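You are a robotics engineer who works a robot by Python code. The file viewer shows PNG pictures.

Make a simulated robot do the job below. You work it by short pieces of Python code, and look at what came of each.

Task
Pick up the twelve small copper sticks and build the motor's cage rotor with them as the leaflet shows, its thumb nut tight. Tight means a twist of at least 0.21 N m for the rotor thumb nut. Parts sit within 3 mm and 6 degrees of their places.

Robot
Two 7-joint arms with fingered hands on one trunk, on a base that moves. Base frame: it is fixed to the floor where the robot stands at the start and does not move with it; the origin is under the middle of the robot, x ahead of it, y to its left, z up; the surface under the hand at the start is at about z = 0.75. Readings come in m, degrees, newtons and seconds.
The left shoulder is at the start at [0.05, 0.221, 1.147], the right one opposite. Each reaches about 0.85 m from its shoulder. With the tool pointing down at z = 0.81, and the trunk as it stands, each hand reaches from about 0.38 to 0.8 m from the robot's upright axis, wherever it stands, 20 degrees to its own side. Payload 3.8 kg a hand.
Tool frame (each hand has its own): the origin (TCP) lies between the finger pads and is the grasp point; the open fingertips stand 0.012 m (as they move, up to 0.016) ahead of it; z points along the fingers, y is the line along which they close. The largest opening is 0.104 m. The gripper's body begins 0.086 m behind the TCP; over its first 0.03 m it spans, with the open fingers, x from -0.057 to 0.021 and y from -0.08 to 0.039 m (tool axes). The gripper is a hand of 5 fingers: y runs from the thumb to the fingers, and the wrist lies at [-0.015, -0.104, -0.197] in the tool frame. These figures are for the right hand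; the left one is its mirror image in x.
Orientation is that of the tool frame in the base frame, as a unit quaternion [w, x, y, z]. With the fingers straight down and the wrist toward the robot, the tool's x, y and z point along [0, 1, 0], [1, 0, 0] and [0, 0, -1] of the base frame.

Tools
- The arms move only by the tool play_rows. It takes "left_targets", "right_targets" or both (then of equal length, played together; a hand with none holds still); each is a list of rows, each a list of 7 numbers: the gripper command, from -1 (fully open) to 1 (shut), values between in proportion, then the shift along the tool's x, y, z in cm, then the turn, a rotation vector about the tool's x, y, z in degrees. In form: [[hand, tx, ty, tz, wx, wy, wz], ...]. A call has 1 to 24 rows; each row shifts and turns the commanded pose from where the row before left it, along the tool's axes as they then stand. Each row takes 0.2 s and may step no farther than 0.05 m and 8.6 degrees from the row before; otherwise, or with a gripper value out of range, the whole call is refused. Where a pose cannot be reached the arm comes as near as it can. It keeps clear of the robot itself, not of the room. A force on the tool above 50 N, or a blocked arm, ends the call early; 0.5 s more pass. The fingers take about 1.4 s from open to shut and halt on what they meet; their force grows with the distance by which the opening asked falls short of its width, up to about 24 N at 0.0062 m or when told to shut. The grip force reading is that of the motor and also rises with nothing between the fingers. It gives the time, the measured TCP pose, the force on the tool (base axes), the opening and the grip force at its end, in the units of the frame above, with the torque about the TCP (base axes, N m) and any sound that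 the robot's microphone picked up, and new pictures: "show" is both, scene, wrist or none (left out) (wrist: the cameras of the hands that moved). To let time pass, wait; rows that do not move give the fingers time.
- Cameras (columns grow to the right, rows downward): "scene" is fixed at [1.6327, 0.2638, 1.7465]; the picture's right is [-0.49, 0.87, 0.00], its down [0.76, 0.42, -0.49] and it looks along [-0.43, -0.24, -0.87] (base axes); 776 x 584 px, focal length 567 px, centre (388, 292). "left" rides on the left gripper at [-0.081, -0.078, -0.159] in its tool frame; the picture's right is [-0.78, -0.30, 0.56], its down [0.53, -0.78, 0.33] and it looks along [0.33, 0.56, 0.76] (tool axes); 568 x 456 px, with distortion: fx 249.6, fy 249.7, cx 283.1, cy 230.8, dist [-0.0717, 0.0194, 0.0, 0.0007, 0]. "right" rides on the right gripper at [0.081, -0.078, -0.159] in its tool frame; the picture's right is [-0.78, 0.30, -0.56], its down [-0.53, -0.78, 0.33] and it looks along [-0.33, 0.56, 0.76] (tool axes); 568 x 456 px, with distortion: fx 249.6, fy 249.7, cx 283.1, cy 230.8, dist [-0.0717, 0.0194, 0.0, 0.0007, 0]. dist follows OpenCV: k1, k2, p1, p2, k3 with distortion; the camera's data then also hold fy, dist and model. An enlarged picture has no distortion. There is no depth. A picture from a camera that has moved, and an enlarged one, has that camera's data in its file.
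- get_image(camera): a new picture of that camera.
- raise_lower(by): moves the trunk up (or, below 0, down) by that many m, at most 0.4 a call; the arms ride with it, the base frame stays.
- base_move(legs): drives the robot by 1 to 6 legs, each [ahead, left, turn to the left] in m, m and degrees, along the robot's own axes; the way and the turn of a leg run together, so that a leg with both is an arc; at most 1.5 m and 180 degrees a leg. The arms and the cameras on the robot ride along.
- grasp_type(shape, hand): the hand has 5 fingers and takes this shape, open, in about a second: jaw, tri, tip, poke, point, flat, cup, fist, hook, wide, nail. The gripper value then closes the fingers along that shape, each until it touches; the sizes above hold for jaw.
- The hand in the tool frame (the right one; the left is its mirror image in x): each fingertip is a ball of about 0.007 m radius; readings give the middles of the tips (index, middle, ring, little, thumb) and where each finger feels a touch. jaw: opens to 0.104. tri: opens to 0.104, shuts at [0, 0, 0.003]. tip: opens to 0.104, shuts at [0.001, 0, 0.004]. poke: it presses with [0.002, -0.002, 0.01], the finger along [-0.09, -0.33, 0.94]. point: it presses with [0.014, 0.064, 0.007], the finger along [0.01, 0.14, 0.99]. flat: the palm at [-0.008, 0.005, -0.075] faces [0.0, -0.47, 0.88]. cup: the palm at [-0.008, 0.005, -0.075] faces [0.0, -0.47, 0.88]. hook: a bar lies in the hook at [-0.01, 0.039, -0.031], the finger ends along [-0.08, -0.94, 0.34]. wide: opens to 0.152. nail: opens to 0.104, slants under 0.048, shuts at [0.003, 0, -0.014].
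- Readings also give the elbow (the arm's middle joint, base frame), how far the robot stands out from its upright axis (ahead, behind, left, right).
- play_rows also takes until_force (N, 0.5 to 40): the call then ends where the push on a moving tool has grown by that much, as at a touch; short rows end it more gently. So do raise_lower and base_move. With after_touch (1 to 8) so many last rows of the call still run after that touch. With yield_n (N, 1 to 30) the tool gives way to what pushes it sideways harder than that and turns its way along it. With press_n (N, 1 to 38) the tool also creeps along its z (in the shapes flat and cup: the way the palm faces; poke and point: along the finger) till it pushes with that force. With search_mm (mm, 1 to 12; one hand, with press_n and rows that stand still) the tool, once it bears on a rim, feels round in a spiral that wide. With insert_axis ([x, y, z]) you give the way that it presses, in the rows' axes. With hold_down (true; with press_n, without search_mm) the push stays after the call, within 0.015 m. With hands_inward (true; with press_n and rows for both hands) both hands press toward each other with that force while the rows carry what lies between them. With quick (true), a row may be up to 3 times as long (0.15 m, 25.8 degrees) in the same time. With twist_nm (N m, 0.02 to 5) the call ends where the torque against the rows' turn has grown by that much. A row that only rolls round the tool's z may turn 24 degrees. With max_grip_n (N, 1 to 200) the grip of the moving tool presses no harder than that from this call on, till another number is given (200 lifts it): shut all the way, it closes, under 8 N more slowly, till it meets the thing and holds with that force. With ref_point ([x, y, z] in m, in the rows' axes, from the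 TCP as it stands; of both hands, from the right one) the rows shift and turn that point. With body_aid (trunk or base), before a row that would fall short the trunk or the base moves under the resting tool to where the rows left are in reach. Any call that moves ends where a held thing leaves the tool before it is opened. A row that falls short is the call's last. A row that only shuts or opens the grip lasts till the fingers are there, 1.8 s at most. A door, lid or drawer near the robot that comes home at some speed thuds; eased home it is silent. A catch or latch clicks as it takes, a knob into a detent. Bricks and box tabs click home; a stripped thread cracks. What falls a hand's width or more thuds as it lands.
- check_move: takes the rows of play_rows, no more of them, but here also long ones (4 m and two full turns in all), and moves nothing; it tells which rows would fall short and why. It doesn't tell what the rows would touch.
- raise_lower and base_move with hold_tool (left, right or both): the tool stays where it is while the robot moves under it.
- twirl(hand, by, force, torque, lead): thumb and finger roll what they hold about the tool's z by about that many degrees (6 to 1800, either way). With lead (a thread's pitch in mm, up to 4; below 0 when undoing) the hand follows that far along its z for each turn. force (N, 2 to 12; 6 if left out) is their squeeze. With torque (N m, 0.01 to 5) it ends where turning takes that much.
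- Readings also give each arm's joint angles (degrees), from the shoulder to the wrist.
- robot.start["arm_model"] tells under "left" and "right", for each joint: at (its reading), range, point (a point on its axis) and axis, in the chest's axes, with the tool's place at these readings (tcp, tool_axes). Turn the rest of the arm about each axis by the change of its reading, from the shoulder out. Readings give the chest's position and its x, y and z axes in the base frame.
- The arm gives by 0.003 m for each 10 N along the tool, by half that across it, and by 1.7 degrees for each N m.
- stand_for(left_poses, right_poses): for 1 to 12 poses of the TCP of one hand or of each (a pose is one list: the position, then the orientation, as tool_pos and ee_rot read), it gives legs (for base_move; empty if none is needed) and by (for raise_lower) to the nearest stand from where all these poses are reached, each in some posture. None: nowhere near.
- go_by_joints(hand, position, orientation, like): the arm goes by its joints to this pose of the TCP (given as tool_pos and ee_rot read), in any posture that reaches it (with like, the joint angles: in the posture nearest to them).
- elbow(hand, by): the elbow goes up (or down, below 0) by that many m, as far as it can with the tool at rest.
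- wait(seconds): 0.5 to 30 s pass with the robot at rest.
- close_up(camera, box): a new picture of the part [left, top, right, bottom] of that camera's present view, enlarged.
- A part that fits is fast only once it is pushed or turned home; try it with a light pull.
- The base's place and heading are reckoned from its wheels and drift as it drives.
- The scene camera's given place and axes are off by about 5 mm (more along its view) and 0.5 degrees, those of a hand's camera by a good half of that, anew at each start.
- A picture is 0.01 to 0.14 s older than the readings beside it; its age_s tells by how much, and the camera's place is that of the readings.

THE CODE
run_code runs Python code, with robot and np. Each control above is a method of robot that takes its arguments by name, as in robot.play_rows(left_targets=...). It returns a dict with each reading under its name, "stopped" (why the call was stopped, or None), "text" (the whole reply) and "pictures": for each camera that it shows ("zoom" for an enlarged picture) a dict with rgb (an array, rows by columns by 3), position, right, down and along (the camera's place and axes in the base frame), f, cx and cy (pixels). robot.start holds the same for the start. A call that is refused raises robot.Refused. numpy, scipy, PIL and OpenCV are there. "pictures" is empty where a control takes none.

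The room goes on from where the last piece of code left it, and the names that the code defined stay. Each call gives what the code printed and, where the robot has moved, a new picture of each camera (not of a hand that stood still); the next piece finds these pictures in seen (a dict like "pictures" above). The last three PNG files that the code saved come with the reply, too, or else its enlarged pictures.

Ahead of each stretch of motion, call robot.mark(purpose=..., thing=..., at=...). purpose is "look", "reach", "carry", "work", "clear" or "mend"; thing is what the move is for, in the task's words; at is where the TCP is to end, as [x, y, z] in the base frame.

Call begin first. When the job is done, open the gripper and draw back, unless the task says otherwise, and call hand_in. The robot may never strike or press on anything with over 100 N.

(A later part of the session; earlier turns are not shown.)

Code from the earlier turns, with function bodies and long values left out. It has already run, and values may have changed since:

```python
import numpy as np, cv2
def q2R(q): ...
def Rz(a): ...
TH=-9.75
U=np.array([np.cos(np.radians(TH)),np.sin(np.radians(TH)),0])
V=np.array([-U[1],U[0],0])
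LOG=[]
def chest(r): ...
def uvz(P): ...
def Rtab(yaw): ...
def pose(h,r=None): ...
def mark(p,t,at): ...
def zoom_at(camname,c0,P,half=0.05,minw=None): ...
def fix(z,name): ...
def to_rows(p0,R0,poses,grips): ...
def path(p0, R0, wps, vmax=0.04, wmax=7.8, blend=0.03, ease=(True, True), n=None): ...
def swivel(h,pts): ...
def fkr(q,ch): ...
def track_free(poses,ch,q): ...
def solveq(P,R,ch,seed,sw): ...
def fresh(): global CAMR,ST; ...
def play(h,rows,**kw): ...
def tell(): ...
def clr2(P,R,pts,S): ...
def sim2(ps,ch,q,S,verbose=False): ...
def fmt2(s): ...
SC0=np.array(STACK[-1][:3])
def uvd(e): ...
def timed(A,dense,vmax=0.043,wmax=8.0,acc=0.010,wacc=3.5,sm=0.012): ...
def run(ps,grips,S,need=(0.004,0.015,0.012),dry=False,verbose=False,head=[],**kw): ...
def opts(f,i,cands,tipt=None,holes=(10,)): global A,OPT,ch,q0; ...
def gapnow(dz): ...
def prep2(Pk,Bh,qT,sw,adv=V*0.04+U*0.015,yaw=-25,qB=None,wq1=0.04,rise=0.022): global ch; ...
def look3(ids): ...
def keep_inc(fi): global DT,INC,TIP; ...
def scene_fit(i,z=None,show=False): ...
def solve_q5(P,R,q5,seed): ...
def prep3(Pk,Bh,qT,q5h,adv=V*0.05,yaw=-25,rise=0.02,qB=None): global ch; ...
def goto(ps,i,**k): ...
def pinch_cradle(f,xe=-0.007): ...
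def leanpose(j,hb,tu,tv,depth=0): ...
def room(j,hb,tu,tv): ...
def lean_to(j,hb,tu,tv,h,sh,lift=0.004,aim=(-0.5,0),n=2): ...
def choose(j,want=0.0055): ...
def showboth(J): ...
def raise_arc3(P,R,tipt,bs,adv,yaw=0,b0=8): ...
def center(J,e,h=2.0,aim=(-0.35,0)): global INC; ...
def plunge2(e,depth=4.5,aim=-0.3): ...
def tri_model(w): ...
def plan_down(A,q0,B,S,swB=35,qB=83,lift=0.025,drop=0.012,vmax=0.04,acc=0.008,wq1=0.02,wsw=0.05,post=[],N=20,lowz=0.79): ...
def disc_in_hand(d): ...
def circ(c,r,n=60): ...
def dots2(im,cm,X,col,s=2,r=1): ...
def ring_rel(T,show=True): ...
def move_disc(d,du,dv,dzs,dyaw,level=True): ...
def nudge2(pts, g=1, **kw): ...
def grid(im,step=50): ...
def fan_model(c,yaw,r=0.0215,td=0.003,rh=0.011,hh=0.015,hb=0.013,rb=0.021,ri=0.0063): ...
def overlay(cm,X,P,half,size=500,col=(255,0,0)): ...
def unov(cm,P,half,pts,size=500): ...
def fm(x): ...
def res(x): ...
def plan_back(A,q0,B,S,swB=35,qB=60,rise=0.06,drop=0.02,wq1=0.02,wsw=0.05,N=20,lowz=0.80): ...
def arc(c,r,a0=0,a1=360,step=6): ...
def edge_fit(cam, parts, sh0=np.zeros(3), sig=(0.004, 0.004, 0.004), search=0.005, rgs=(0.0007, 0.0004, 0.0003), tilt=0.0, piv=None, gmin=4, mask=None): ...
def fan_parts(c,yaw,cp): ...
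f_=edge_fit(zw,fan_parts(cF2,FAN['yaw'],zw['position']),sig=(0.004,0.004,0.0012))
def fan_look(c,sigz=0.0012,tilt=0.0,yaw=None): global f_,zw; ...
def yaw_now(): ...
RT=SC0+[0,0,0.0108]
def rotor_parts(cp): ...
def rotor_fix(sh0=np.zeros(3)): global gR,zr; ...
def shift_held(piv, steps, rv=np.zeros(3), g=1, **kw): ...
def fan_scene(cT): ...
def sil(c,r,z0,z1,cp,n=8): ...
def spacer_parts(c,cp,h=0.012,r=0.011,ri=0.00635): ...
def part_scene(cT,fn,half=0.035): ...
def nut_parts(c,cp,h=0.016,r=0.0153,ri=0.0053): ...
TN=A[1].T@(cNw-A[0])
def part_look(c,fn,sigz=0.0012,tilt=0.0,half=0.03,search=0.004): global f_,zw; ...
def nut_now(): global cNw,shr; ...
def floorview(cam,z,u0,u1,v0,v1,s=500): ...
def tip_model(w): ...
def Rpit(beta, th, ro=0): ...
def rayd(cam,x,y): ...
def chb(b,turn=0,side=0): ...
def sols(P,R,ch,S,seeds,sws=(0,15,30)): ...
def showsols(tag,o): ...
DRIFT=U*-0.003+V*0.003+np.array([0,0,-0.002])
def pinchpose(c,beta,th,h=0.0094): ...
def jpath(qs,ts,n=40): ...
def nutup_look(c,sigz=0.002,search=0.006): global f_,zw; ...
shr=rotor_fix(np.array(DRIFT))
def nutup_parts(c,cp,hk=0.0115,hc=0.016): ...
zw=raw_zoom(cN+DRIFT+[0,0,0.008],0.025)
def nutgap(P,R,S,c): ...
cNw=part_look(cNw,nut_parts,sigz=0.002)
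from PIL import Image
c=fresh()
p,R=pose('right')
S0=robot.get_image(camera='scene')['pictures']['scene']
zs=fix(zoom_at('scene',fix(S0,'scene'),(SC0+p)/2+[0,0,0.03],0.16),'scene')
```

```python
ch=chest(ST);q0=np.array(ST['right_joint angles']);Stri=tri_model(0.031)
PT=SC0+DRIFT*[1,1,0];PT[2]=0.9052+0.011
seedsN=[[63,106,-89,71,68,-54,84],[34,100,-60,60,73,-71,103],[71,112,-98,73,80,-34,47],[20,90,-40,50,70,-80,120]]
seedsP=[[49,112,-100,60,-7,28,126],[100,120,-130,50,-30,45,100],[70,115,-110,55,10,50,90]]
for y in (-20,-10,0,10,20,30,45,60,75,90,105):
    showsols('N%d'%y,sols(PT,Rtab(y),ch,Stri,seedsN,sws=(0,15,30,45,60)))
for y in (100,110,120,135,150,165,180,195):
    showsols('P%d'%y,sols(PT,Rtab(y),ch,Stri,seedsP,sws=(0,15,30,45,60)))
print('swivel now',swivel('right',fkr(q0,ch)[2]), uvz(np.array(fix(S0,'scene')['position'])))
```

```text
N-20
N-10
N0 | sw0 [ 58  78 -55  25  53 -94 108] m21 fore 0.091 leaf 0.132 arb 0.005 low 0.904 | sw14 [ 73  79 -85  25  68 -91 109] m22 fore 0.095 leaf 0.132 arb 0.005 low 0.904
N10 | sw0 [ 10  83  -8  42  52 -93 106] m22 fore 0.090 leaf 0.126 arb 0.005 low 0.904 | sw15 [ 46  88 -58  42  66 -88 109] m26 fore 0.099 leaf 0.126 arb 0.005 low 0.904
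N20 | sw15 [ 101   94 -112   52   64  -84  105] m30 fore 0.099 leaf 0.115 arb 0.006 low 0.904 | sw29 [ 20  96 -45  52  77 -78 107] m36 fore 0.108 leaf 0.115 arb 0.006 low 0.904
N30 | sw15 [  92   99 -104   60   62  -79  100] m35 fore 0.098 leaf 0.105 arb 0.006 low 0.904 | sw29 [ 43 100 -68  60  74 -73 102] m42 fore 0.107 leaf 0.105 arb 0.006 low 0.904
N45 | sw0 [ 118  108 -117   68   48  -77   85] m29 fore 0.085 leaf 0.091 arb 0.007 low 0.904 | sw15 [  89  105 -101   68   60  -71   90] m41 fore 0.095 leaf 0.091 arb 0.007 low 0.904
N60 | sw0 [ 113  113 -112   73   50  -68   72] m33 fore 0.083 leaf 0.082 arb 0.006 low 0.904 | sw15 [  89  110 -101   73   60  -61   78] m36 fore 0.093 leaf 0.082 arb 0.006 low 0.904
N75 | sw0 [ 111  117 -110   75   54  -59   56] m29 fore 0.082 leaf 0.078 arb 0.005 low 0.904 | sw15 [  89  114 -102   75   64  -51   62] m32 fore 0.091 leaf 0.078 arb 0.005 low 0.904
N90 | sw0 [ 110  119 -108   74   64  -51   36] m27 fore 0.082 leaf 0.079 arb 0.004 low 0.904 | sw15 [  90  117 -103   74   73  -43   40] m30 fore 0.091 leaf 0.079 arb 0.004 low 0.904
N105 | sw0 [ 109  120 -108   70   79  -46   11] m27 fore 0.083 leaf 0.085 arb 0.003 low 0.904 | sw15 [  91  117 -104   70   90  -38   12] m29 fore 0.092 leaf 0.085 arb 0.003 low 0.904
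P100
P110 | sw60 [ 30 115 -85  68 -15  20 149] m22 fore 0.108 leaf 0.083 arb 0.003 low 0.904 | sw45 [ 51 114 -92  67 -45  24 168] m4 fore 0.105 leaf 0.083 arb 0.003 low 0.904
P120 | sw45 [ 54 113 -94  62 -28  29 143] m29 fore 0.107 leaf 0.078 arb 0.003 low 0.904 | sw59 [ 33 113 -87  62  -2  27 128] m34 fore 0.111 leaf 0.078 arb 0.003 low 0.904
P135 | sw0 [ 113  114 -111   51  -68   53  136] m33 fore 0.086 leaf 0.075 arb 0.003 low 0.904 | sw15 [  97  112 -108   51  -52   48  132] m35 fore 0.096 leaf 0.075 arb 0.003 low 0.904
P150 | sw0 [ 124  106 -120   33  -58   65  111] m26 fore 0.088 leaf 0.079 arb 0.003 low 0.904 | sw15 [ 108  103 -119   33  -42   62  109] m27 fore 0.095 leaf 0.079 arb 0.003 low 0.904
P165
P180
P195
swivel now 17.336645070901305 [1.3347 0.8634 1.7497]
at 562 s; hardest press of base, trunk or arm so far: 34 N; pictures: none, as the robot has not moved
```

```python
for i,l in enumerate(LOG):
    if l['clock']>455:
        p_=np.array(l['right_tool_pos']);R_=q2R(l['right_ee_rot'])
        print(i,l['clock'],l['right_shape'],uvd(p_-SC0).round(1),'z%.4f'%p_[2],'yaw%.0f'%(np.degrees(np.arctan2(R_[1,1],R_[0,1]))-TH),'F',l['right_force'],l.get('right_mean force'),'T',l['right_ft_torque'],'op',l['right_opening'],l['right_gripper_force'],l['stopped'],[k for k in l if 'sound' in k or 'heard' in k])
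print(TN)
```

```text
180 455.9 tri [-453.8 -197.2  -77.1] z0.7739 yaw70 F [0.1, 1.4, 1.0] [0.09, 0.98, 1.41] T [0.02, -0.01, -0.01] op 0.0629 15.7 None []
181 460.6 tri [-0.5 -1.  72.3] z0.9233 yaw50 F [1.1, 0.0, -2.2] None T [-0.01, -0.04, -0.01] op 0.0611 16.2 None []
182 462.4 tri [-2.6 -0.9 27.4] z0.8784 yaw49 F [0.1, -1.1, -2.3] None T [0.02, -0.02, -0.02] op 0.0609 16.2 None []
183 463.1 tri [-1.1  1.3 25.9] z0.8769 yaw49 F [0.5, -0.9, -3.3] None T [-0.02, 0.02, -0.03] op 0.061 16.2 None []
184 464.9 tri [-0.8  0.6 21.5] z0.8725 yaw49 F [-3.0, -2.9, -0.6] None T [0.0, 0.0, 0.04] op 0.0299 15.7 stopped in row 7 (right hand): the force on the tool changed by as much as was asked; the commanded pose now lies on the row's line, as far along as the tool got []
185 471.1 tri [-544.9 -169.1  -56.6] z0.7944 yaw68 F [0.1, 0.0, 0.5] None T [-0.04, -0.01, -0.02] op 0.062 0.0 None []
186 472.4 tri [-543.6 -163.4  -75. ] z0.7760 yaw67 F [0.0, -0.1, -0.9] None T [-0.01, 0.01, -0.02] op 0.0522 0.0 None []
187 474.5 tri [-543.6 -164.7  -74.6] z0.7764 yaw67 F [-1.2, -0.8, 2.7] [-0.24, -0.11, 0.95] T [-0.05, 0.05, -0.04] op 0.0213 0.0 None []
188 475.6 tri [-543.4 -164.3  -74.7] z0.7763 yaw67 F [-0.5, -0.9, 2.2] [-1.14, -1.28, 2.73] T [-0.03, 0.04, -0.01] op 0.0219 8.0 None []
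189 480.3 tri [-4.6 -2.3 73.2] z0.9242 yaw30 F [-0.1, 0.1, 0.3] None T [0.02, -0.01, 0.01] op 0.0227 7.6 None []
190 481.8 tri [-3.6 -1.3 47.3] z0.8983 yaw30 F [-0.4, 0.0, 0.1] None T [-0.01, -0.02, -0.03] op 0.0227 8.3 None []
191 483.5 tri [-8.3 -0.8 40.1] z0.8911 yaw30 F [-4.1, -0.5, 0.3] None T [-0.01, -0.02, 0.01] op 0.0173 8.0 stopped in row 6 (right hand): the force on the tool changed by as much as was asked; the commanded pose now lies on the row's line, as far along as the tool got []
192 494.4 tri [-637.8 -135.9  -53.9] z0.7971 yaw52 F [-0.2, 0.3, -0.1] None T [0.0, 0.02, -0.01] op 0.0402 0.1 None []
193 498.4 tri [-640.9 -135.1  -77.3] z0.7737 yaw52 F [-1.0, 0.1, 1.8] [-0.1, -0.08, 0.97] T [-0.05, 0.02, 0.01] op 0.0146 6.7 None []
194 503.4 tri [-2.7  2.4 71. ] z0.9220 yaw30 F [-0.4, 1.6, -0.2] None T [0.03, -0.03, 0.0] op 0.0145 8.1 None []
195 505.1 tri [-3.3  1.6 46. ] z0.8970 yaw30 F [-0.3, 0.4, -1.0] None T [0.01, 0.01, 0.0] op 0.0145 8.5 None []
196 506.6 tri [-1.8  1.  40.5] z0.8915 yaw30 F [-0.7, 0.4, 14.4] None T [0.02, -0.03, -0.02] op 0.0128 7.8 None []
197 511.7 tri [-641.8 -189.9  -46.6] z0.8044 yaw68 F [0.2, -0.1, -0.2] None T [-0.01, 0.0, -0.01] op 0.0466 0.2 None []
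198 512.6 tip [-641.5 -189.8  -46.6] z0.8044 yaw68 F [0.3, 0.0, 0.0] None T [0.03, -0.02, -0.01] op 0.0944 0.1 None []
199 514.6 tip [-642.5 -186.1  -74.3] z0.7767 yaw68 F [0.1, 1.0, -0.7] None T [0.01, -0.01, -0.01] op 0.0478 3.2 None []
200 516.9 tip [-642.4 -186.1  -74.1] z0.7769 yaw68 F [1.2, 0.0, -0.2] [0.03, 0.19, -0.01] T [0.02, -0.05, -0.01] op 0.0269 9.5 None []
201 522.2 tip [-1.3  1.2 70.1] z0.9211 yaw42 F [1.1, -0.9, -0.9] None T [0.01, 0.0, -0.03] op 0.0266 10.1 None []
202 523.0 tip [-2.3  2.2 68. ] z0.9190 yaw42 F [0.3, 0.1, -0.9] None T [0.02, 0.02, -0.02] op 0.0266 10.1 None []
203 524.5 tip [-0.5  1.  63.3] z0.9143 yaw42 F [-0.3, 0.8, 0.2] None T [0.0, 0.0, -0.03] op 0.0067 0.0 stopped in row 5 (right hand): the held thing left the tool; the commanded pose is now the measured one []
204 526.3 tip [ -1.2   1.3 107.4] z0.9584 yaw55 F [0.3, 0.8, 0.7] None T [-0.02, 0.0, -0.02] op 0.0465 0.0 None []
205 533.5 tip [ -0.3   2.7 107.6] z0.9586 yaw55 F [0.6, 0.2, 0.0] None T [0.01, 0.0, -0.02] op 0.0495 0.1 None []
206 537.4 tip [108.8 -50.7 -62.2] z0.7888 yaw77 F [-1.1, 0.5, -0.1] None T [-0.02, -0.02, 0.03] op 0.0497 0.0 None []
207 540.1 tip [108.  -50.1 -89.2] z0.7618 yaw77 F [0.0, 0.0, 1.3] None T [-0.03, 0.02, -0.02] op 0.0478 0.1 stopped in row 11 (right hand): the force on the tool changed by as much as was asked; the commanded pose now lies on the row's line, as far along as the tool got []
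208 542.5 tip [108.1 -50.2 -89.5] z0.7615 yaw77 F [0.0, -0.5, 3.1] [-0.01, -0.02, 1.66] T [0.02, -0.01, -0.01] op 0.0259 12.1 None []
209 547.3 tip [125.6 -57.5 -77.5] z0.7735 yaw187 F [0.0, -0.4, -0.8] None T [-0.03, -0.01, 0.01] op 0.0253 12.4 None []
210 549.5 tip [125.6 -65.3 -83. ] z0.7680 yaw187 F [0.2, 0.3, 1.1] None T [0.07, 0.02, 0.0] op 0.0254 12.2 None []
211 550.6 tip [125.9 -71.7 -83.7] z0.7673 yaw187 F [0.0, -0.1, 1.1] None T [-0.02, 0.03, -0.02] op 0.0254 11.8 None []
212 552.5 tip [126.  -71.5 -84.2] z0.7668 yaw187 F [-0.7, 0.5, 0.5] [0.0, 0.22, 0.27] T [0.02, -0.01, 0.02] op 0.0489 0.0 None []
213 555.6 tip [128.6 -81.3 -59.5] z0.7915 yaw137 F [0.6, 0.2, 1.7] None T [0.0, -0.03, 0.0] op 0.0489 0.0 None []
214 556.5 tri [128.9 -81.3 -59.4] z0.7916 yaw137 F [-0.1, -0.4, 0.4] None T [0.01, -0.01, -0.01] op 0.0932 0.1 None []
215 560.0 tri [128.1 -81.  -88.9] z0.7621 yaw137 F [-0.6, 0.2, 1.4] None T [-0.02, -0.01, 0.02] op 0.0469 0.0 stopped in row 11 (right hand): the force on the tool changed by as much as was asked; the commanded pose now lies on the row's line, as far along as the tool got []
216 562.2 tri [128.3 -81.1 -88.8] z0.7622 yaw137 F [0.0, 0.2, 1.3] [0.06, -0.26, 1.45] T [0.0, 0.0, -0.03] op 0.0267 2.4 None []
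[-0.0015 -0.0008  0.0127]
at 562 s; hardest press of base, trunk or arm so far: 34 N; pictures: none, as the robot has not moved
```

```python
A=pose('right');ch=chest(ST);q0=np.array(ST['right_joint angles'])
Snut=np.vstack([Stri,[[0,0,0.002,0.017]]])
YE=42
PB=SC0+np.array([-0.0023,0.0025,0]);PB[2]=0.9052+0.0111+0.009-0.001
B=(PB,Rtab(YE))
pre=[(A[0]+[0,0,0.012],A[1]),(A[0]+[0,0,0.03]+V*0.002,A[1])]
qA=track_free(path(*A,pre,0.02,5,0.005)[0],ch,q0)[-1][0];print(qA.round())
B1=(PB+[0,0,0.015],B[1])
for sw in (15,25,35):
    qB,e=solveq(*B1,ch,np.array([80,105,-95,68,62,-68,90.]),sw);print(sw,qB.round(),e)
    qs=[qA+(qB-qA)*t for t in np.linspace(0,1,11)]
    for q in qs:
        P,R,pts,_=fkr(q,ch);c_=clr2(P,R,pts,Snut);print('   ',uvz(P).round(3),'tilt %.0f'%np.degrees(np.arccos(-R[2,2])),'yaw %.0f'%(np.degrees(np.arctan2(R[1,1],R[0,1]))-TH),' '.join('%s %.3f'%kv for kv in c_.items()))
```

```text
[ 114.  126. -131.   47.  -39.   48.  103.]
15 [ 81. 105. -93.  68.  61. -74.  91.] 9.729260003611693e-06
code375:14: RuntimeWarning: invalid value encountered in arccos
  P,R,pts,_=fkr(q,ch);c_=clr2(P,R,pts,Snut);print('   ',uvz(P).round(3),'tilt %.0f'%np.degrees(np.arccos(-R[2,2])),'yaw %.0f'%(np.degrees(np.arctan2(R[1,1],R[0,1]))-TH),' '.join('%s %.3f'%kv for kv in c_.items()))
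    [1.369 0.499 0.792] tilt nan yaw 137 fore 0.080 leaf 0.025 cup 0.534 arb 0.048 low 0.773
    [1.348 0.565 0.839] tilt 12 yaw 130 fore 0.066 leaf 0.030 cup 0.504 arb 0.033 low 0.820
    [1.333 0.619 0.889] tilt 22 yaw 121 fore 0.058 leaf 0.050 cup 0.491 arb 0.052 low 0.870
    [1.325 0.659 0.935] tilt 30 yaw 111 fore 0.056 leaf 0.062 cup 0.488 arb 0.086 low 0.913
    [1.321 0.686 0.971] tilt 35 yaw 98 fore 0.063 leaf 0.070 cup 0.461 arb 0.111 low 0.948
    [1.319 0.7   0.994] tilt 36 yaw 84 fore 0.075 leaf 0.082 cup 0.437 arb 0.124 low 0.970
    [1.315 0.702 1.001] tilt 35 yaw 71 fore 0.087 leaf 0.094 cup 0.416 arb 0.128 low 0.979
    [1.306 0.691 0.995] tilt 30 yaw 61 fore 0.098 leaf 0.102 cup 0.397 arb 0.118 low 0.974
    [1.29  0.667 0.979] tilt 22 yaw 53 fore 0.106 leaf 0.108 cup 0.377 arb 0.091 low 0.960
    [1.267 0.63  0.958] tilt 12 yaw 47 fore 0.112 leaf 0.110 cup 0.354 arb 0.048 low 0.940
    [1.237 0.581 0.939] tilt nan yaw 42 fore 0.115 leaf 0.107 cup 0.328 arb 0.014 low 0.920
25 [ 60. 106. -80.  68.  69. -69.  93.] 1.4617121049198928e-05
    [1.369 0.499 0.792] tilt nan yaw 137 fore 0.080 leaf 0.025 cup 0.534 arb 0.048 low 0.773
    [1.355 0.566 0.847] tilt 12 yaw 129 fore 0.073 leaf 0.028 cup 0.511 arb 0.043 low 0.828
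    [1.345 0.62  0.904] tilt 22 yaw 121 fore 0.072 leaf 0.049 cup 0.502 arb 0.068 low 0.885
    [1.337 0.66  0.956] tilt 30 yaw 111 fore 0.077 leaf 0.077 cup 0.501 arb 0.107 low 0.934
    [1.332 0.688 0.996] tilt 35 yaw 99 fore 0.087 leaf 0.086 cup 0.475 arb 0.135 low 0.973
    [1.327 0.702 1.02 ] tilt 37 yaw 85 fore 0.099 leaf 0.100 cup 0.451 arb 0.150 low 0.997
    [1.319 0.705 1.028] tilt 35 yaw 72 fore 0.112 leaf 0.112 cup 0.429 arb 0.153 low 1.005
    [1.307 0.695 1.019] tilt 30 yaw 62 fore 0.120 leaf 0.118 cup 0.408 arb 0.138 low 0.997
    [1.289 0.671 0.997] tilt 23 yaw 54 fore 0.125 leaf 0.120 cup 0.384 arb 0.105 low 0.978
    [1.266 0.633 0.968] tilt 12 yaw 47 fore 0.125 leaf 0.117 cup 0.357 arb 0.057 low 0.949
    [1.237 0.581 0.939] tilt nan yaw 42 fore 0.121 leaf 0.107 cup 0.328 arb 0.014 low 0.920
35 [ 40. 107. -69.  68.  77. -64.  95.] 9.633692600683881e-06
    [1.369 0.499 0.792] tilt nan yaw 137 fore 0.080 leaf 0.025 cup 0.534 arb 0.048 low 0.773
    [1.363 0.565 0.854] tilt 12 yaw 129 fore 0.080 leaf 0.026 cup 0.519 arb 0.053 low 0.835
    [1.356 0.619 0.917] tilt 22 yaw 121 fore 0.087 leaf 0.050 cup 0.513 arb 0.083 low 0.898
    [1.35  0.659 0.974] tilt 30 yaw 111 fore 0.097 leaf 0.092 cup 0.514 arb 0.127 low 0.952
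    [1.342 0.687 1.018] tilt 35 yaw 99 fore 0.109 leaf 0.104 cup 0.490 arb 0.156 low 0.995
    [1.333 0.703 1.044] tilt 37 yaw 86 fore 0.122 leaf 0.117 cup 0.465 arb 0.172 low 1.021
    [1.322 0.707 1.051] tilt 35 yaw 74 fore 0.135 leaf 0.129 cup 0.442 arb 0.174 low 1.029
    [1.307 0.698 1.04 ] tilt 31 yaw 63 fore 0.141 leaf 0.134 cup 0.417 arb 0.157 low 1.019
    [1.287 0.675 1.013] tilt 23 yaw 55 fore 0.142 leaf 0.132 cup 0.389 arb 0.118 low 0.994
    [1.264 0.636 0.977] tilt 13 yaw 48 fore 0.136 leaf 0.124 cup 0.359 arb 0.065 low 0.958
    [1.237 0.581 0.939] tilt nan yaw 42 fore 0.125 leaf 0.107 cup 0.328 arb 0.014 low 0.920
at 562 s; hardest press of base, trunk or arm so far: 34 N; pictures: none, as the robot has not moved
```

```python
qB,e=solveq(*B1,ch,np.array([80,105,-95,68,62,-68,90.]),20)
def mk(pull,zs_=0.0):
    qs=[qA+(qB-qA)*t for t in np.linspace(0,1,41)[1:]];ts=np.linspace(0,1,41)[1:];out=[]
    for q,t in zip(qs,ts):
        P,R,_,_=fkr(q,ch);Pl=pre[-1][0]+(B1[0]-pre[-1][0])*t;d=P-Pl
        out.append((Pl+d*[pull,pull,zs_],R))
    return out
cands={}
for pull,zs_ in ((1,1),(0.6,0.8),(0.4,0.7),(0.25,0.7),(0.1,0.7)):
    d=mk(pull,zs_);ps=timed(A,pre+d+[B],vmax=0.035,wmax=7.5,acc=0.007,wacc=3,sm=0.02);s=sim2(ps,ch,q0,Snut);f=track_free(ps,ch,q0)
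    print(pull,zs_,len(ps),fmt2(s),'| free',f[-1][0].round(),'%.4f'%max(x[1] for x in f));cands[pull]=ps
s=sim2(cands[0.4],ch,q0,Snut,True)
```

```text
1 1 24 q[ 24 108 -62  67  83 -58  97] sw  45 err0.000 marg 11(j3) dq 19 fore0.062 leaf0.024 cup0.323 arb-0.001 low0.748 | free [ 33. 107. -67.  67.  79. -61.  97.] 0.0000
0.6 0.8 23 q[ 60 105 -82  67  69 -68  95] sw  26 err0.000 marg 11(j3) dq 12 fore0.038 leaf0.013 cup0.323 arb-0.001 low0.748 | free [ 65. 105. -85.  67.  67. -69.  94.] 0.0000
0.4 0.7 23 q[ 72 104 -89  67  65 -70  93] sw  21 err0.000 marg  9(j2) dq 11 fore0.012 leaf-0.012 cup0.323 arb-0.001 low0.748 | free [ 76. 104. -92.  67.  64. -71.  93.] 0.0000
0.25 0.7 23 q[ 74 104 -91  67  64 -71  93] sw  20 err0.000 marg  6(j2) dq 11 fore0.013 leaf-0.016 cup0.323 arb-0.001 low0.748 | free [ 78. 105. -93.  67.  63. -71.  93.] 0.0000
0.1 0.7 23 q[ 77 105 -93  67  63 -71  93] sw  19 err0.000 marg  2(j2) dq 10 fore0.027 leaf-0.019 cup0.323 arb-0.001 low0.748 | free [ 81. 105. -95.  67.  62. -72.  93.] 0.0000
   [1.369 0.497 0.767] [ 121  126 -136   42  -39   48  100] sw  18 fore 0.075 leaf 0.033 cup 0.537 arb 0.032 low 0.748
   [1.369 0.498 0.779] [ 117  126 -134   45  -39   48  101] sw  19 fore 0.078 leaf 0.029 cup 0.535 arb 0.039 low 0.760
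   [1.367 0.503 0.793] [ 114  127 -130   48  -39   46  103] sw  19 fore 0.080 leaf 0.023 cup 0.532 arb 0.049 low 0.774
   [1.363 0.512 0.808] [ 111  129 -127   53  -39   41  104] sw  17 fore 0.081 leaf 0.016 cup 0.526 arb 0.046 low 0.789
   [1.356 0.526 0.826] [ 109  132 -123   59  -39   34  106] sw  15 fore 0.078 leaf 0.008 cup 0.519 arb 0.040 low 0.807
   [1.349 0.541 0.847] [ 108  135 -121   65  -38   27  108] sw  13 fore 0.071 leaf 0.002 cup 0.513 arb 0.043 low 0.829
   [1.343 0.554 0.87 ] [ 107  137 -119   70  -38   19  111] sw  11 fore 0.061 leaf 0.001 cup 0.508 arb 0.041 low 0.851
   [1.336 0.567 0.892] [ 105  138 -117   75  -37   11  114] sw  11 fore 0.048 leaf 0.001 cup 0.503 arb 0.045 low 0.871
   [1.33  0.578 0.913] [ 102  138 -117   79  -36    1  119] sw  13 fore 0.033 leaf 0.002 cup 0.500 arb 0.053 low 0.891
   [1.324 0.588 0.933] [  97  136 -116   83  -31   -8  123] sw  17 fore 0.019 leaf -0.006 cup 0.498 arb 0.064 low 0.910
   [1.318 0.597 0.949] [  91  134 -115   86  -24  -18  126] sw  22 fore 0.012 leaf -0.012 cup 0.483 arb 0.067 low 0.926
   [1.312 0.603 0.962] [  85  131 -112   88  -14  -26  127] sw  26 fore 0.019 leaf -0.005 cup 0.461 arb 0.068 low 0.939
   [1.306 0.608 0.971] [  80  129 -109   89   -4  -33  126] sw  29 fore 0.030 leaf 0.005 cup 0.441 arb 0.067 low 0.947
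   [1.299 0.611 0.974] [  76  126 -105   90    7  -39  124] sw  30 fore 0.042 leaf 0.017 cup 0.422 arb 0.064 low 0.952
   [1.291 0.611 0.974] [  73  124 -101   89   18  -44  120] sw  30 fore 0.055 leaf 0.030 cup 0.404 arb 0.059 low 0.952
   [1.283 0.609 0.97 ] [ 71 121 -98  87  29 -48 116] sw  29 fore 0.068 leaf 0.044 cup 0.388 arb 0.052 low 0.950
   [1.273 0.606 0.964] [ 71 118 -95  85  39 -53 111] sw  27 fore 0.082 leaf 0.058 cup 0.373 arb 0.043 low 0.945
   [1.263 0.6   0.957] [ 71 115 -92  81  48 -58 105] sw  25 fore 0.095 leaf 0.072 cup 0.360 arb 0.034 low 0.938
   [1.253 0.593 0.949] [ 71 111 -90  77  55 -64 100] sw  23 fore 0.106 leaf 0.087 cup 0.347 arb 0.026 low 0.930
   [1.244 0.586 0.943] [ 72 108 -88  72  61 -68  96] sw  21 fore 0.114 leaf 0.100 cup 0.336 arb 0.018 low 0.924
   [1.239 0.582 0.937] [ 72 106 -88  69  64 -71  94] sw  20 fore 0.114 leaf 0.103 cup 0.329 arb 0.012 low 0.918
   [1.237 0.581 0.93 ] [ 72 105 -88  68  65 -71  93] sw  21 fore 0.111 leaf 0.102 cup 0.325 arb 0.005 low 0.911
   [1.237 0.581 0.924] [ 72 104 -89  67  65 -70  93] sw  21 fore 0.106 leaf 0.098 cup 0.323 arb -0.001 low 0.905
at 562 s; hardest press of base, trunk or arm so far: 34 N; pictures: none, as the robot has not moved
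```

```python
def nut_parts2(c,cp,h=0.0152,r=0.01555,ri=0.0054):
    return [arc(c+[0,0,h],r,step=2.3),arc(c+[0,0,h-0.0002],ri,step=6),sil(c,0.0160,0.005,h-0.001,cp)]
p,R=pose('right')
c0=part_look(p+R@np.array([-0.0002,-0.0006,0.0111]),nut_parts2,tilt=0.01,sigz=0.003);ZB=zw;PB0=(p,R);print('on table',R.T@(c0-p)*1000)
mark('carry','rotor thumb nut',PB)
r=nudge2([(0,0,0,0),(0,0,0,0),(0,0,0,0),(0,0,2,0),(0,0,7,0),(0,0.5,14,0),(0,1,20,0)],g=1,max_grip_n=4.5)
p,R=pose('right')
c1=part_look(p+R@np.array([-0.0002,-0.0006,0.0111]),nut_parts2,tilt=5,sigz=0.003)
Image.fromarray(np.hstack([overlay(ZB,np.array([c0]),c0+[0,0,0.008],0.03,600),overlay(zw,f_['X'],c1+[0,0,0.008],0.03,600)])).save('a.png')
```

```text
[ 0.08 -0.6   1.  ] [(85, 0.03), (46, -0.14), (14, -0.01)] 0.144 tilt [-0.  0.  0.] in tool axes [-0.  0. -0.] bottom centre in tool [ 0.2 -1.1 10.1]
on table [ 0.1846 -1.0673 10.0978]
  track [-0.2551  0.3517 -2.1131] [ 0.0959 -0.0046  0.0177]
 t 564.1 None F [0.7, 0.6, -0.9] None op 0.0256 gf 4.9 tips [[0.0088, 0.0184, 0.0045], [0.0, -0.0235, 0.0029]] [array([1.3494, 0.5044, 0.7751]), array([1.3862, 0.4824, 0.7767])] touch [[0.0069, 0.0122, 0.0033], [-0.0082, 0.0134, 0.0037], None, None, [-0.0009, -0.0169, 0.0027]]
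[ 0.01 -0.78  0.79] [(102, 0.02), (41, -0.11), (11, 0.02)] 0.114 tilt [-0.3  1.4  0. ] in tool axes [-0.6  1.3  0. ] bottom centre in tool [ 0.6 -1.  10.3]
at 564 s; hardest press of base, trunk or arm so far: 34 N; pictures: scene, right, b.png, a.png
```

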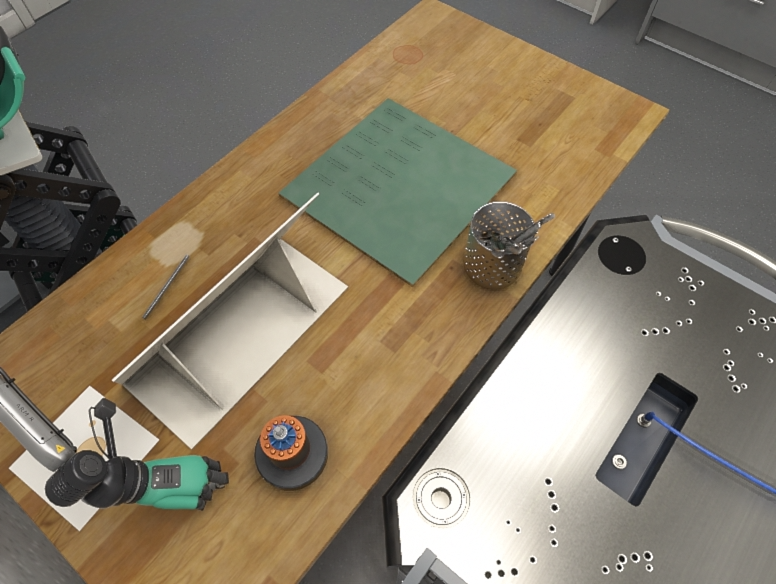

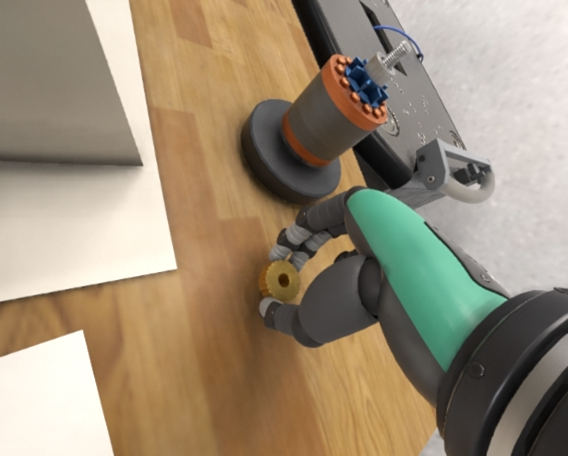

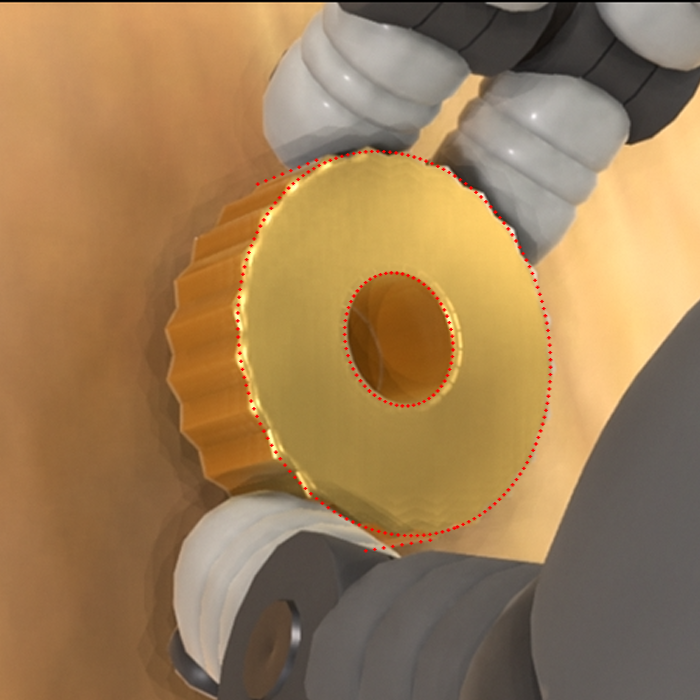

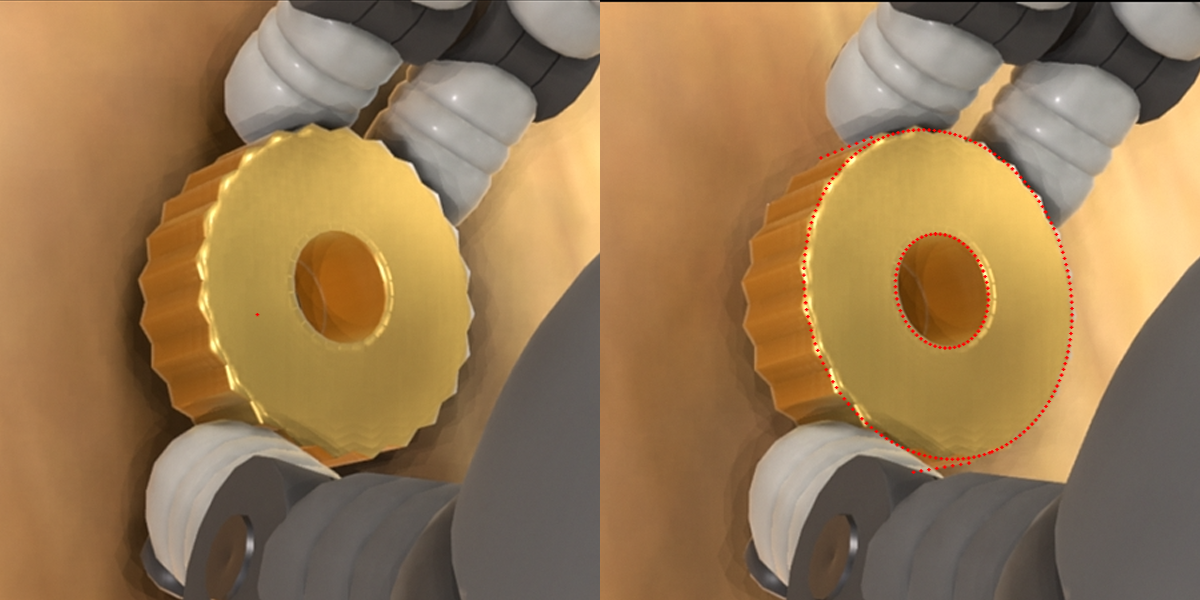

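```python
A=pose('right');ch=chest(ST);q0=np.array(ST['right_joint angles'])
pre=[(A[0]+[0,0,0.01]+V*0.002,A[1])]
qA=track_free(path(*A,pre,0.02,5,0.005)[0],ch,q0)[-1][0]
PB=SC0+np.array([-0.0023,0.0025,0]);PB[2]=0.9052+0.0111+0.009+0.001;B=(PB,Rtab(YE));B1=(PB+[0,0,0.015],B[1])
qB,e=solveq(*B1,ch,np.array([80,105,-95,68,62,-68,90.]),20)
for pull,zs_ in ((0.9,0.9),(0.85,0.9),(0.8,0.9),(0.85,0.8)):
    d=mk(pull,zs_);ps=timed(A,pre+d+[B],vmax=0.035,wmax=7.3,acc=0.007,wacc=3,sm=0.02);s=sim2(ps,ch,q0,Stri);f=track_free(ps,ch,q0)
    print(pull,zs_,len(ps),fmt2(s),'| free',f[-1][0].round(),'%.4f'%max(x[1] for x in f));cands[pull,zs_]=ps
ps=cands[0.85,0.9];s=sim2(ps,ch,q0,Stri,True)
print(robot.check_move(right_targets=to_rows(*A,ps,[1]*len(ps))[:24])['text'])
```

```text
0.9 0.9 23 q[ 43 106 -72  68  75 -64  96] sw  34 err0.000 marg 14(j3) dq 16 fore0.056 leaf0.025 cup0.324 arb0.013 low0.773 | free [ 50. 105. -76.  68.  72. -66.  95.] 0.0000
0.85 0.9 23 q[ 45 106 -73  68  74 -65  96] sw  33 err0.000 marg 14(j3) dq 15 fore0.055 leaf0.024 cup0.324 arb0.013 low0.773 | free [ 52. 105. -77.  68.  72. -66.  95.] 0.0000
0.8 0.9 23 q[ 47 106 -74  68  74 -65  96] sw  32 err0.000 marg 14(j3) dq 14 fore0.055 leaf0.022 cup0.324 arb0.013 low0.773 | free [ 53. 105. -78.  68.  71. -66.  95.] 0.0000
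0.85 0.8 23 q[ 55 105 -79  68  71 -67  95] sw  28 err0.000 marg 14(j3) dq 14 fore0.047 leaf0.024 cup0.324 arb0.013 low0.773 | free [ 62. 105. -83.  68.  68. -68.  94.] 0.0000
   [1.369 0.5   0.785] [ 116  126 -133   45  -39   48  102] sw  19 fore 0.078 leaf 0.027 cup 0.534 arb 0.042 low 0.773
   [1.367 0.508 0.793] [ 115  126 -131   46  -39   46  102] sw  18 fore 0.077 leaf 0.026 cup 0.530 arb 0.047 low 0.781
   [1.363 0.521 0.805] [ 114  127 -129   48  -38   44  103] sw  17 fore 0.076 leaf 0.024 cup 0.524 arb 0.041 low 0.792
   [1.358 0.539 0.821] [ 113  127 -126   50  -38   40  104] sw  15 fore 0.073 leaf 0.024 cup 0.516 arb 0.036 low 0.806
   [1.352 0.562 0.842] [ 113  128 -123   52  -38   35  105] sw  12 fore 0.069 leaf 0.026 cup 0.509 arb 0.038 low 0.826
   [1.345 0.586 0.866] [ 112  128 -121   54  -37   29  108] sw  10 fore 0.065 leaf 0.031 cup 0.503 arb 0.044 low 0.848
   [1.34  0.608 0.892] [ 111  128 -118   57  -37   22  111] sw   9 fore 0.060 leaf 0.038 cup 0.499 arb 0.056 low 0.872
   [1.335 0.629 0.917] [ 109  127 -117   59  -36   15  115] sw   9 fore 0.057 leaf 0.051 cup 0.496 arb 0.073 low 0.897
   [1.331 0.646 0.942] [ 106  126 -116   61  -35    7  121] sw  11 fore 0.055 leaf 0.049 cup 0.496 arb 0.088 low 0.920
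   [1.328 0.661 0.963] [  98  123 -114   63  -31   -2  128] sw  18 fore 0.058 leaf 0.051 cup 0.478 arb 0.103 low 0.941
   [1.325 0.671 0.981] [  86  120 -112   65  -22  -10  134] sw  27 fore 0.066 leaf 0.056 cup 0.460 arb 0.111 low 0.958
   [1.322 0.678 0.993] [  74  118 -107   66  -10  -17  135] sw  36 fore 0.077 leaf 0.064 cup 0.444 arb 0.118 low 0.970
   [1.317 0.681 1.   ] [  63  116 -100   68    4  -22  133] sw  41 fore 0.089 leaf 0.072 cup 0.429 arb 0.120 low 0.977
   [1.312 0.679 1.001] [ 54 115 -94  69  19 -27 128] sw  44 fore 0.098 leaf 0.081 cup 0.415 arb 0.118 low 0.979
   [1.304 0.674 0.997] [ 48 114 -89  69  33 -31 121] sw  45 fore 0.106 leaf 0.088 cup 0.402 arb 0.110 low 0.976
   [1.295 0.664 0.99 ] [ 45 113 -84  70  45 -36 114] sw  44 fore 0.113 leaf 0.094 cup 0.388 arb 0.097 low 0.970
   [1.284 0.65  0.979] [ 44 112 -80  70  54 -43 108] sw  42 fore 0.118 leaf 0.100 cup 0.375 arb 0.078 low 0.961
   [1.271 0.633 0.967] [ 44 111 -77  70  62 -49 103] sw  39 fore 0.122 leaf 0.104 cup 0.362 arb 0.057 low 0.951
   [1.258 0.613 0.956] [ 45 110 -75  69  68 -56  99] sw  36 fore 0.124 leaf 0.108 cup 0.348 arb 0.038 low 0.941
   [1.247 0.596 0.948] [ 45 108 -73  69  72 -61  97] sw  34 fore 0.125 leaf 0.110 cup 0.338 arb 0.029 low 0.935
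   [1.24  0.585 0.939] [ 45 107 -72  68  74 -64  95] sw  33 fore 0.122 leaf 0.107 cup 0.330 arb 0.022 low 0.927
   [1.237 0.581 0.932] [ 45 106 -72  68  74 -65  95] sw  33 fore 0.118 leaf 0.103 cup 0.326 arb 0.018 low 0.920
   [1.237 0.581 0.926] [ 45 106 -73  68  74 -65  96] sw  33 fore 0.114 leaf 0.100 cup 0.324 arb 0.013 low 0.914
every row is in reach
right fingertips at the last pose, as now bent (base frame): [[1.549, -0.013, 0.924], [1.56, -0.028, 0.924], [1.548, -0.055, 0.99], [1.552, -0.065, 0.995], [1.519, -0.043, 0.925]]
at 564 s; hardest press of base, trunk or arm so far: 34 N; pictures: scene
```

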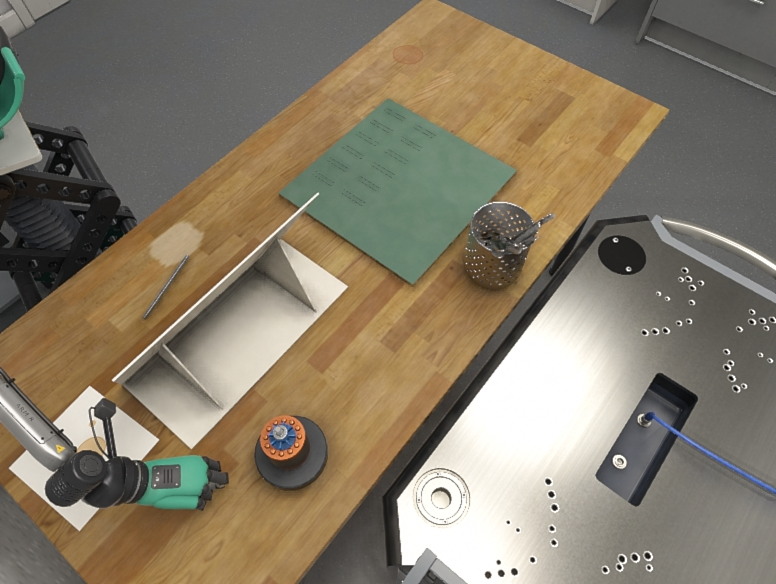

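```python
mark('carry','rotor thumb nut',PB)
r=run(ps,1,Stri);tell();print(ST['right_joint angles'],yaw_now(),ST['right joints allow a turn about the tool\'s z of'] if 'right joints allow a turn about the tool\'s z of' in ST else '')
S0=robot.get_image(camera='scene')['pictures']['scene']
p,R=pose('right');TN=np.array([0.0,-0.0006,0.0110])
cNw=part_look(p+R@TN,nut_parts2,tilt=5,sigz=0.0005)
shr=rotor_fix(np.array([-0.0022,0.0015,-0.0006]))
print('nut bottom from axis',uvd(cNw-shr-SC0).round(2),'TCP from axis',uvd(p-shr-SC0).round(1))
part_scene(cNw-shr,nut_parts2)
```

```text
q[ 45 106 -73  68  74 -65  96] sw  33 err0.000 marg 14(j3) dq 15 fore0.055 leaf0.024 cup0.324 arb0.013 low0.773 23
  track [-2.0931  0.9051 -1.0473] [-0.153   0.1072 -0.1831]
 t 569.2 None F [0.0, 0.3, -0.7] None op 0.0249 gf 4.2 tips [[0.0088, 0.018, 0.0041], [-0.0007, -0.0226, 0.003]] [array([1.243 , 0.5999, 0.923 ]), array([1.2191, 0.5658, 0.9243])] touch [[0.0078, 0.0126, 0.004], [-0.0085, 0.0137, 0.0046], None, None, [-0.0012, -0.0171, 0.0029]]
[47.9, 105.7, -74.0, 67.8, 73.5, -65.8, 95.5] 41.79894446014075 [40.0, -110.0]
[ 0.22 -0.15  0.08] [(95, 0.03), (60, -0.01), (13, -0.03)] 0.074 tilt [-0.7  2.1  0. ] in tool axes [ 2.2  0.6 -0. ] bottom centre in tool [-0.2 -0.9 10.9]
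  rotor seen at [-2.64  3.27 -1.96] [(59, 0.01), (10, -0.23), (19, 0.03)] 0.054
nut bottom from axis [-2.45 -1.12 67.25] TCP from axis [-1.9 -0.4 78.2]
scene [-2.24 -1.19 67.23] [(52, -0.06), (2, 0.12), (4, 0.01)] 0.118
at 569 s; hardest press of base, trunk or arm so far: 34 N; pictures: scene, right, b.png, a.png
```

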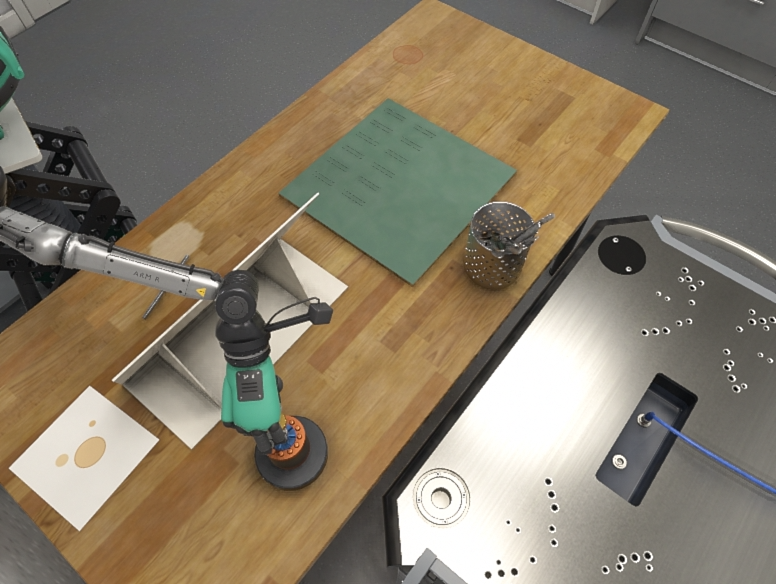

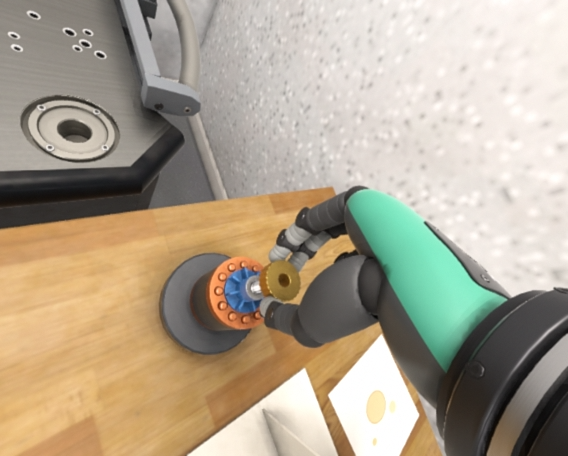

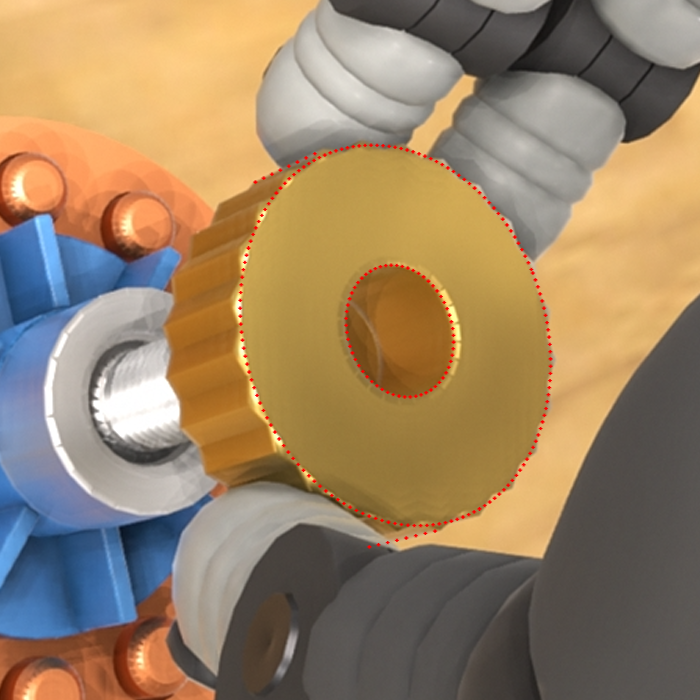

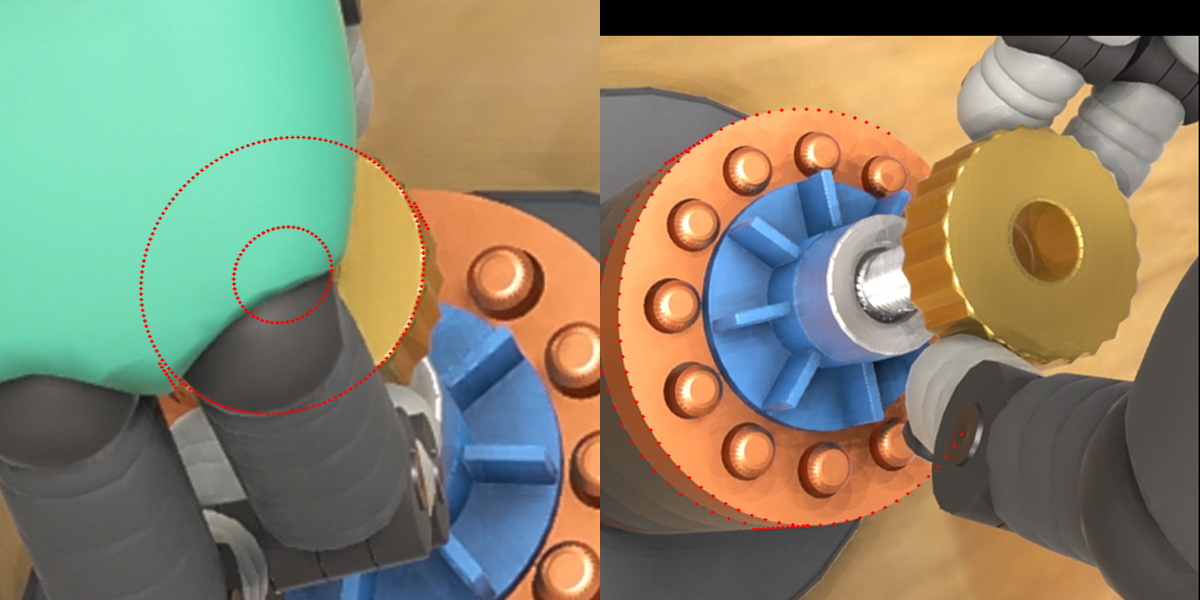

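```python
A=pose('right');ch=chest(ST);q0=np.array(ST['right_joint angles'])
def sweep(A,piv,d,ang,n,ease=True):
    # turn by ang (deg, + = counter-clockwise) about the upright axis through piv, while shifting by d
    t=np.arange(1,n+1)/n
    if ease:
        w=np.ones(n);w[0]=0.45;w[-1]=0.4
        if n>6: w[1]=0.85;w[-2]=0.8
        t=np.cumsum(w)/w.sum()
    return [(piv+Rz(ang*x)@(A[0]-piv)+d*x,Rz(ang*x)@A[1]) for x in t]
ps=sweep(A,cNw,(U*2.35+V*1.15+[0,0,-9])/1000,105,15)
s=sim2(ps,ch,q0,Stri,True);print(fmt2(s));f=track_free(ps,ch,q0);print([x[0].round().astype(int).tolist() for x in f[::2]])
print(robot.check_move(right_targets=to_rows(*A,ps,[1]*len(ps)))['text'])
```

```text
[1.236 0.581 0.927] [ 48 106 -75  68  74 -63  93] sw  32 fore 0.114 leaf 0.099 cup 0.323 arb 0.013 low 0.915
   [1.236 0.582 0.926] [ 48 109 -77  71  74 -58  89] sw  34 fore 0.112 leaf 0.095 cup 0.327 arb 0.013 low 0.914
   [1.236 0.582 0.926] [ 49 111 -79  73  75 -51  83] sw  36 fore 0.110 leaf 0.090 cup 0.333 arb 0.013 low 0.914
   [1.236 0.582 0.925] [ 50 113 -82  74  77 -45  75] sw  37 fore 0.108 leaf 0.087 cup 0.342 arb 0.012 low 0.913
   [1.236 0.582 0.924] [ 51 114 -84  75  80 -39  67] sw  38 fore 0.107 leaf 0.086 cup 0.352 arb 0.010 low 0.912
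   [1.236 0.582 0.924] [ 53 115 -86  75  85 -34  55] sw  39 fore 0.106 leaf 0.085 cup 0.364 arb 0.009 low 0.912
   [1.236 0.582 0.923] [ 56 115 -89  74  92 -31  41] sw  38 fore 0.106 leaf 0.086 cup 0.377 arb 0.008 low 0.911
   [1.236 0.582 0.922] [ 61 116 -92  72 100 -29  24] sw  36 fore 0.106 leaf 0.087 cup 0.391 arb 0.007 low 0.910
   [1.236 0.582 0.922] [ 68 116 -96  69 109 -30   6] sw  32 fore 0.105 leaf 0.090 cup 0.400 arb 0.007 low 0.910
   [1.236 0.582 0.921] [ 76 115 -99  66 116 -33 -11] sw  27 fore 0.104 leaf 0.084 cup 0.395 arb 0.006 low 0.909
   [1.236 0.582 0.92 ] [  84  114 -102   61  122  -38  -26] sw  22 fore 0.102 leaf 0.081 cup 0.391 arb 0.005 low 0.908
   [1.236 0.582 0.92 ] [  90  113 -105   56  126  -43  -39] sw  18 fore 0.101 leaf 0.078 cup 0.387 arb 0.004 low 0.908
   [1.236 0.582 0.919] [  96  110 -108   49  131  -50  -52] sw  16 fore 0.099 leaf 0.078 cup 0.384 arb 0.004 low 0.907
   [1.236 0.582 0.918] [ 100  107 -111   43  134  -56  -61] sw  15 fore 0.098 leaf 0.078 cup 0.382 arb 0.004 low 0.906
   [1.236 0.582 0.918] [ 102  106 -114   39  136  -59  -66] sw  15 fore 0.098 leaf 0.079 cup 0.382 arb 0.003 low 0.906
q[ 102  106 -114   39  136  -59  -66] sw  15 err0.000 marg 28(j5) dq 18 fore0.098 leaf0.078 cup0.323 arb0.003 low0.906
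[[48, 106, -75, 68, 74, -63, 93], [49, 111, -79, 73, 75, -51, 83], [51, 114, -84, 75, 80, -40, 67], [56, 115, -89, 74, 91, -31, 41], [69, 116, -96, 69, 108, -30, 7], [84, 114, -103, 61, 121, -38, -26], [97, 110, -108, 49, 130, -50, -52], [103, 106, -114, 39, 136, -59, -66]]
every row is in reach
right fingertips at the last pose, as now bent (base frame): [[1.521, -0.025, 0.915], [1.533, -0.011, 0.915], [1.56, -0.015, 0.982], [1.57, -0.008, 0.987], [1.556, -0.045, 0.916]]
at 569 s; hardest press of base, trunk or arm so far: 34 N; pictures: scene
```

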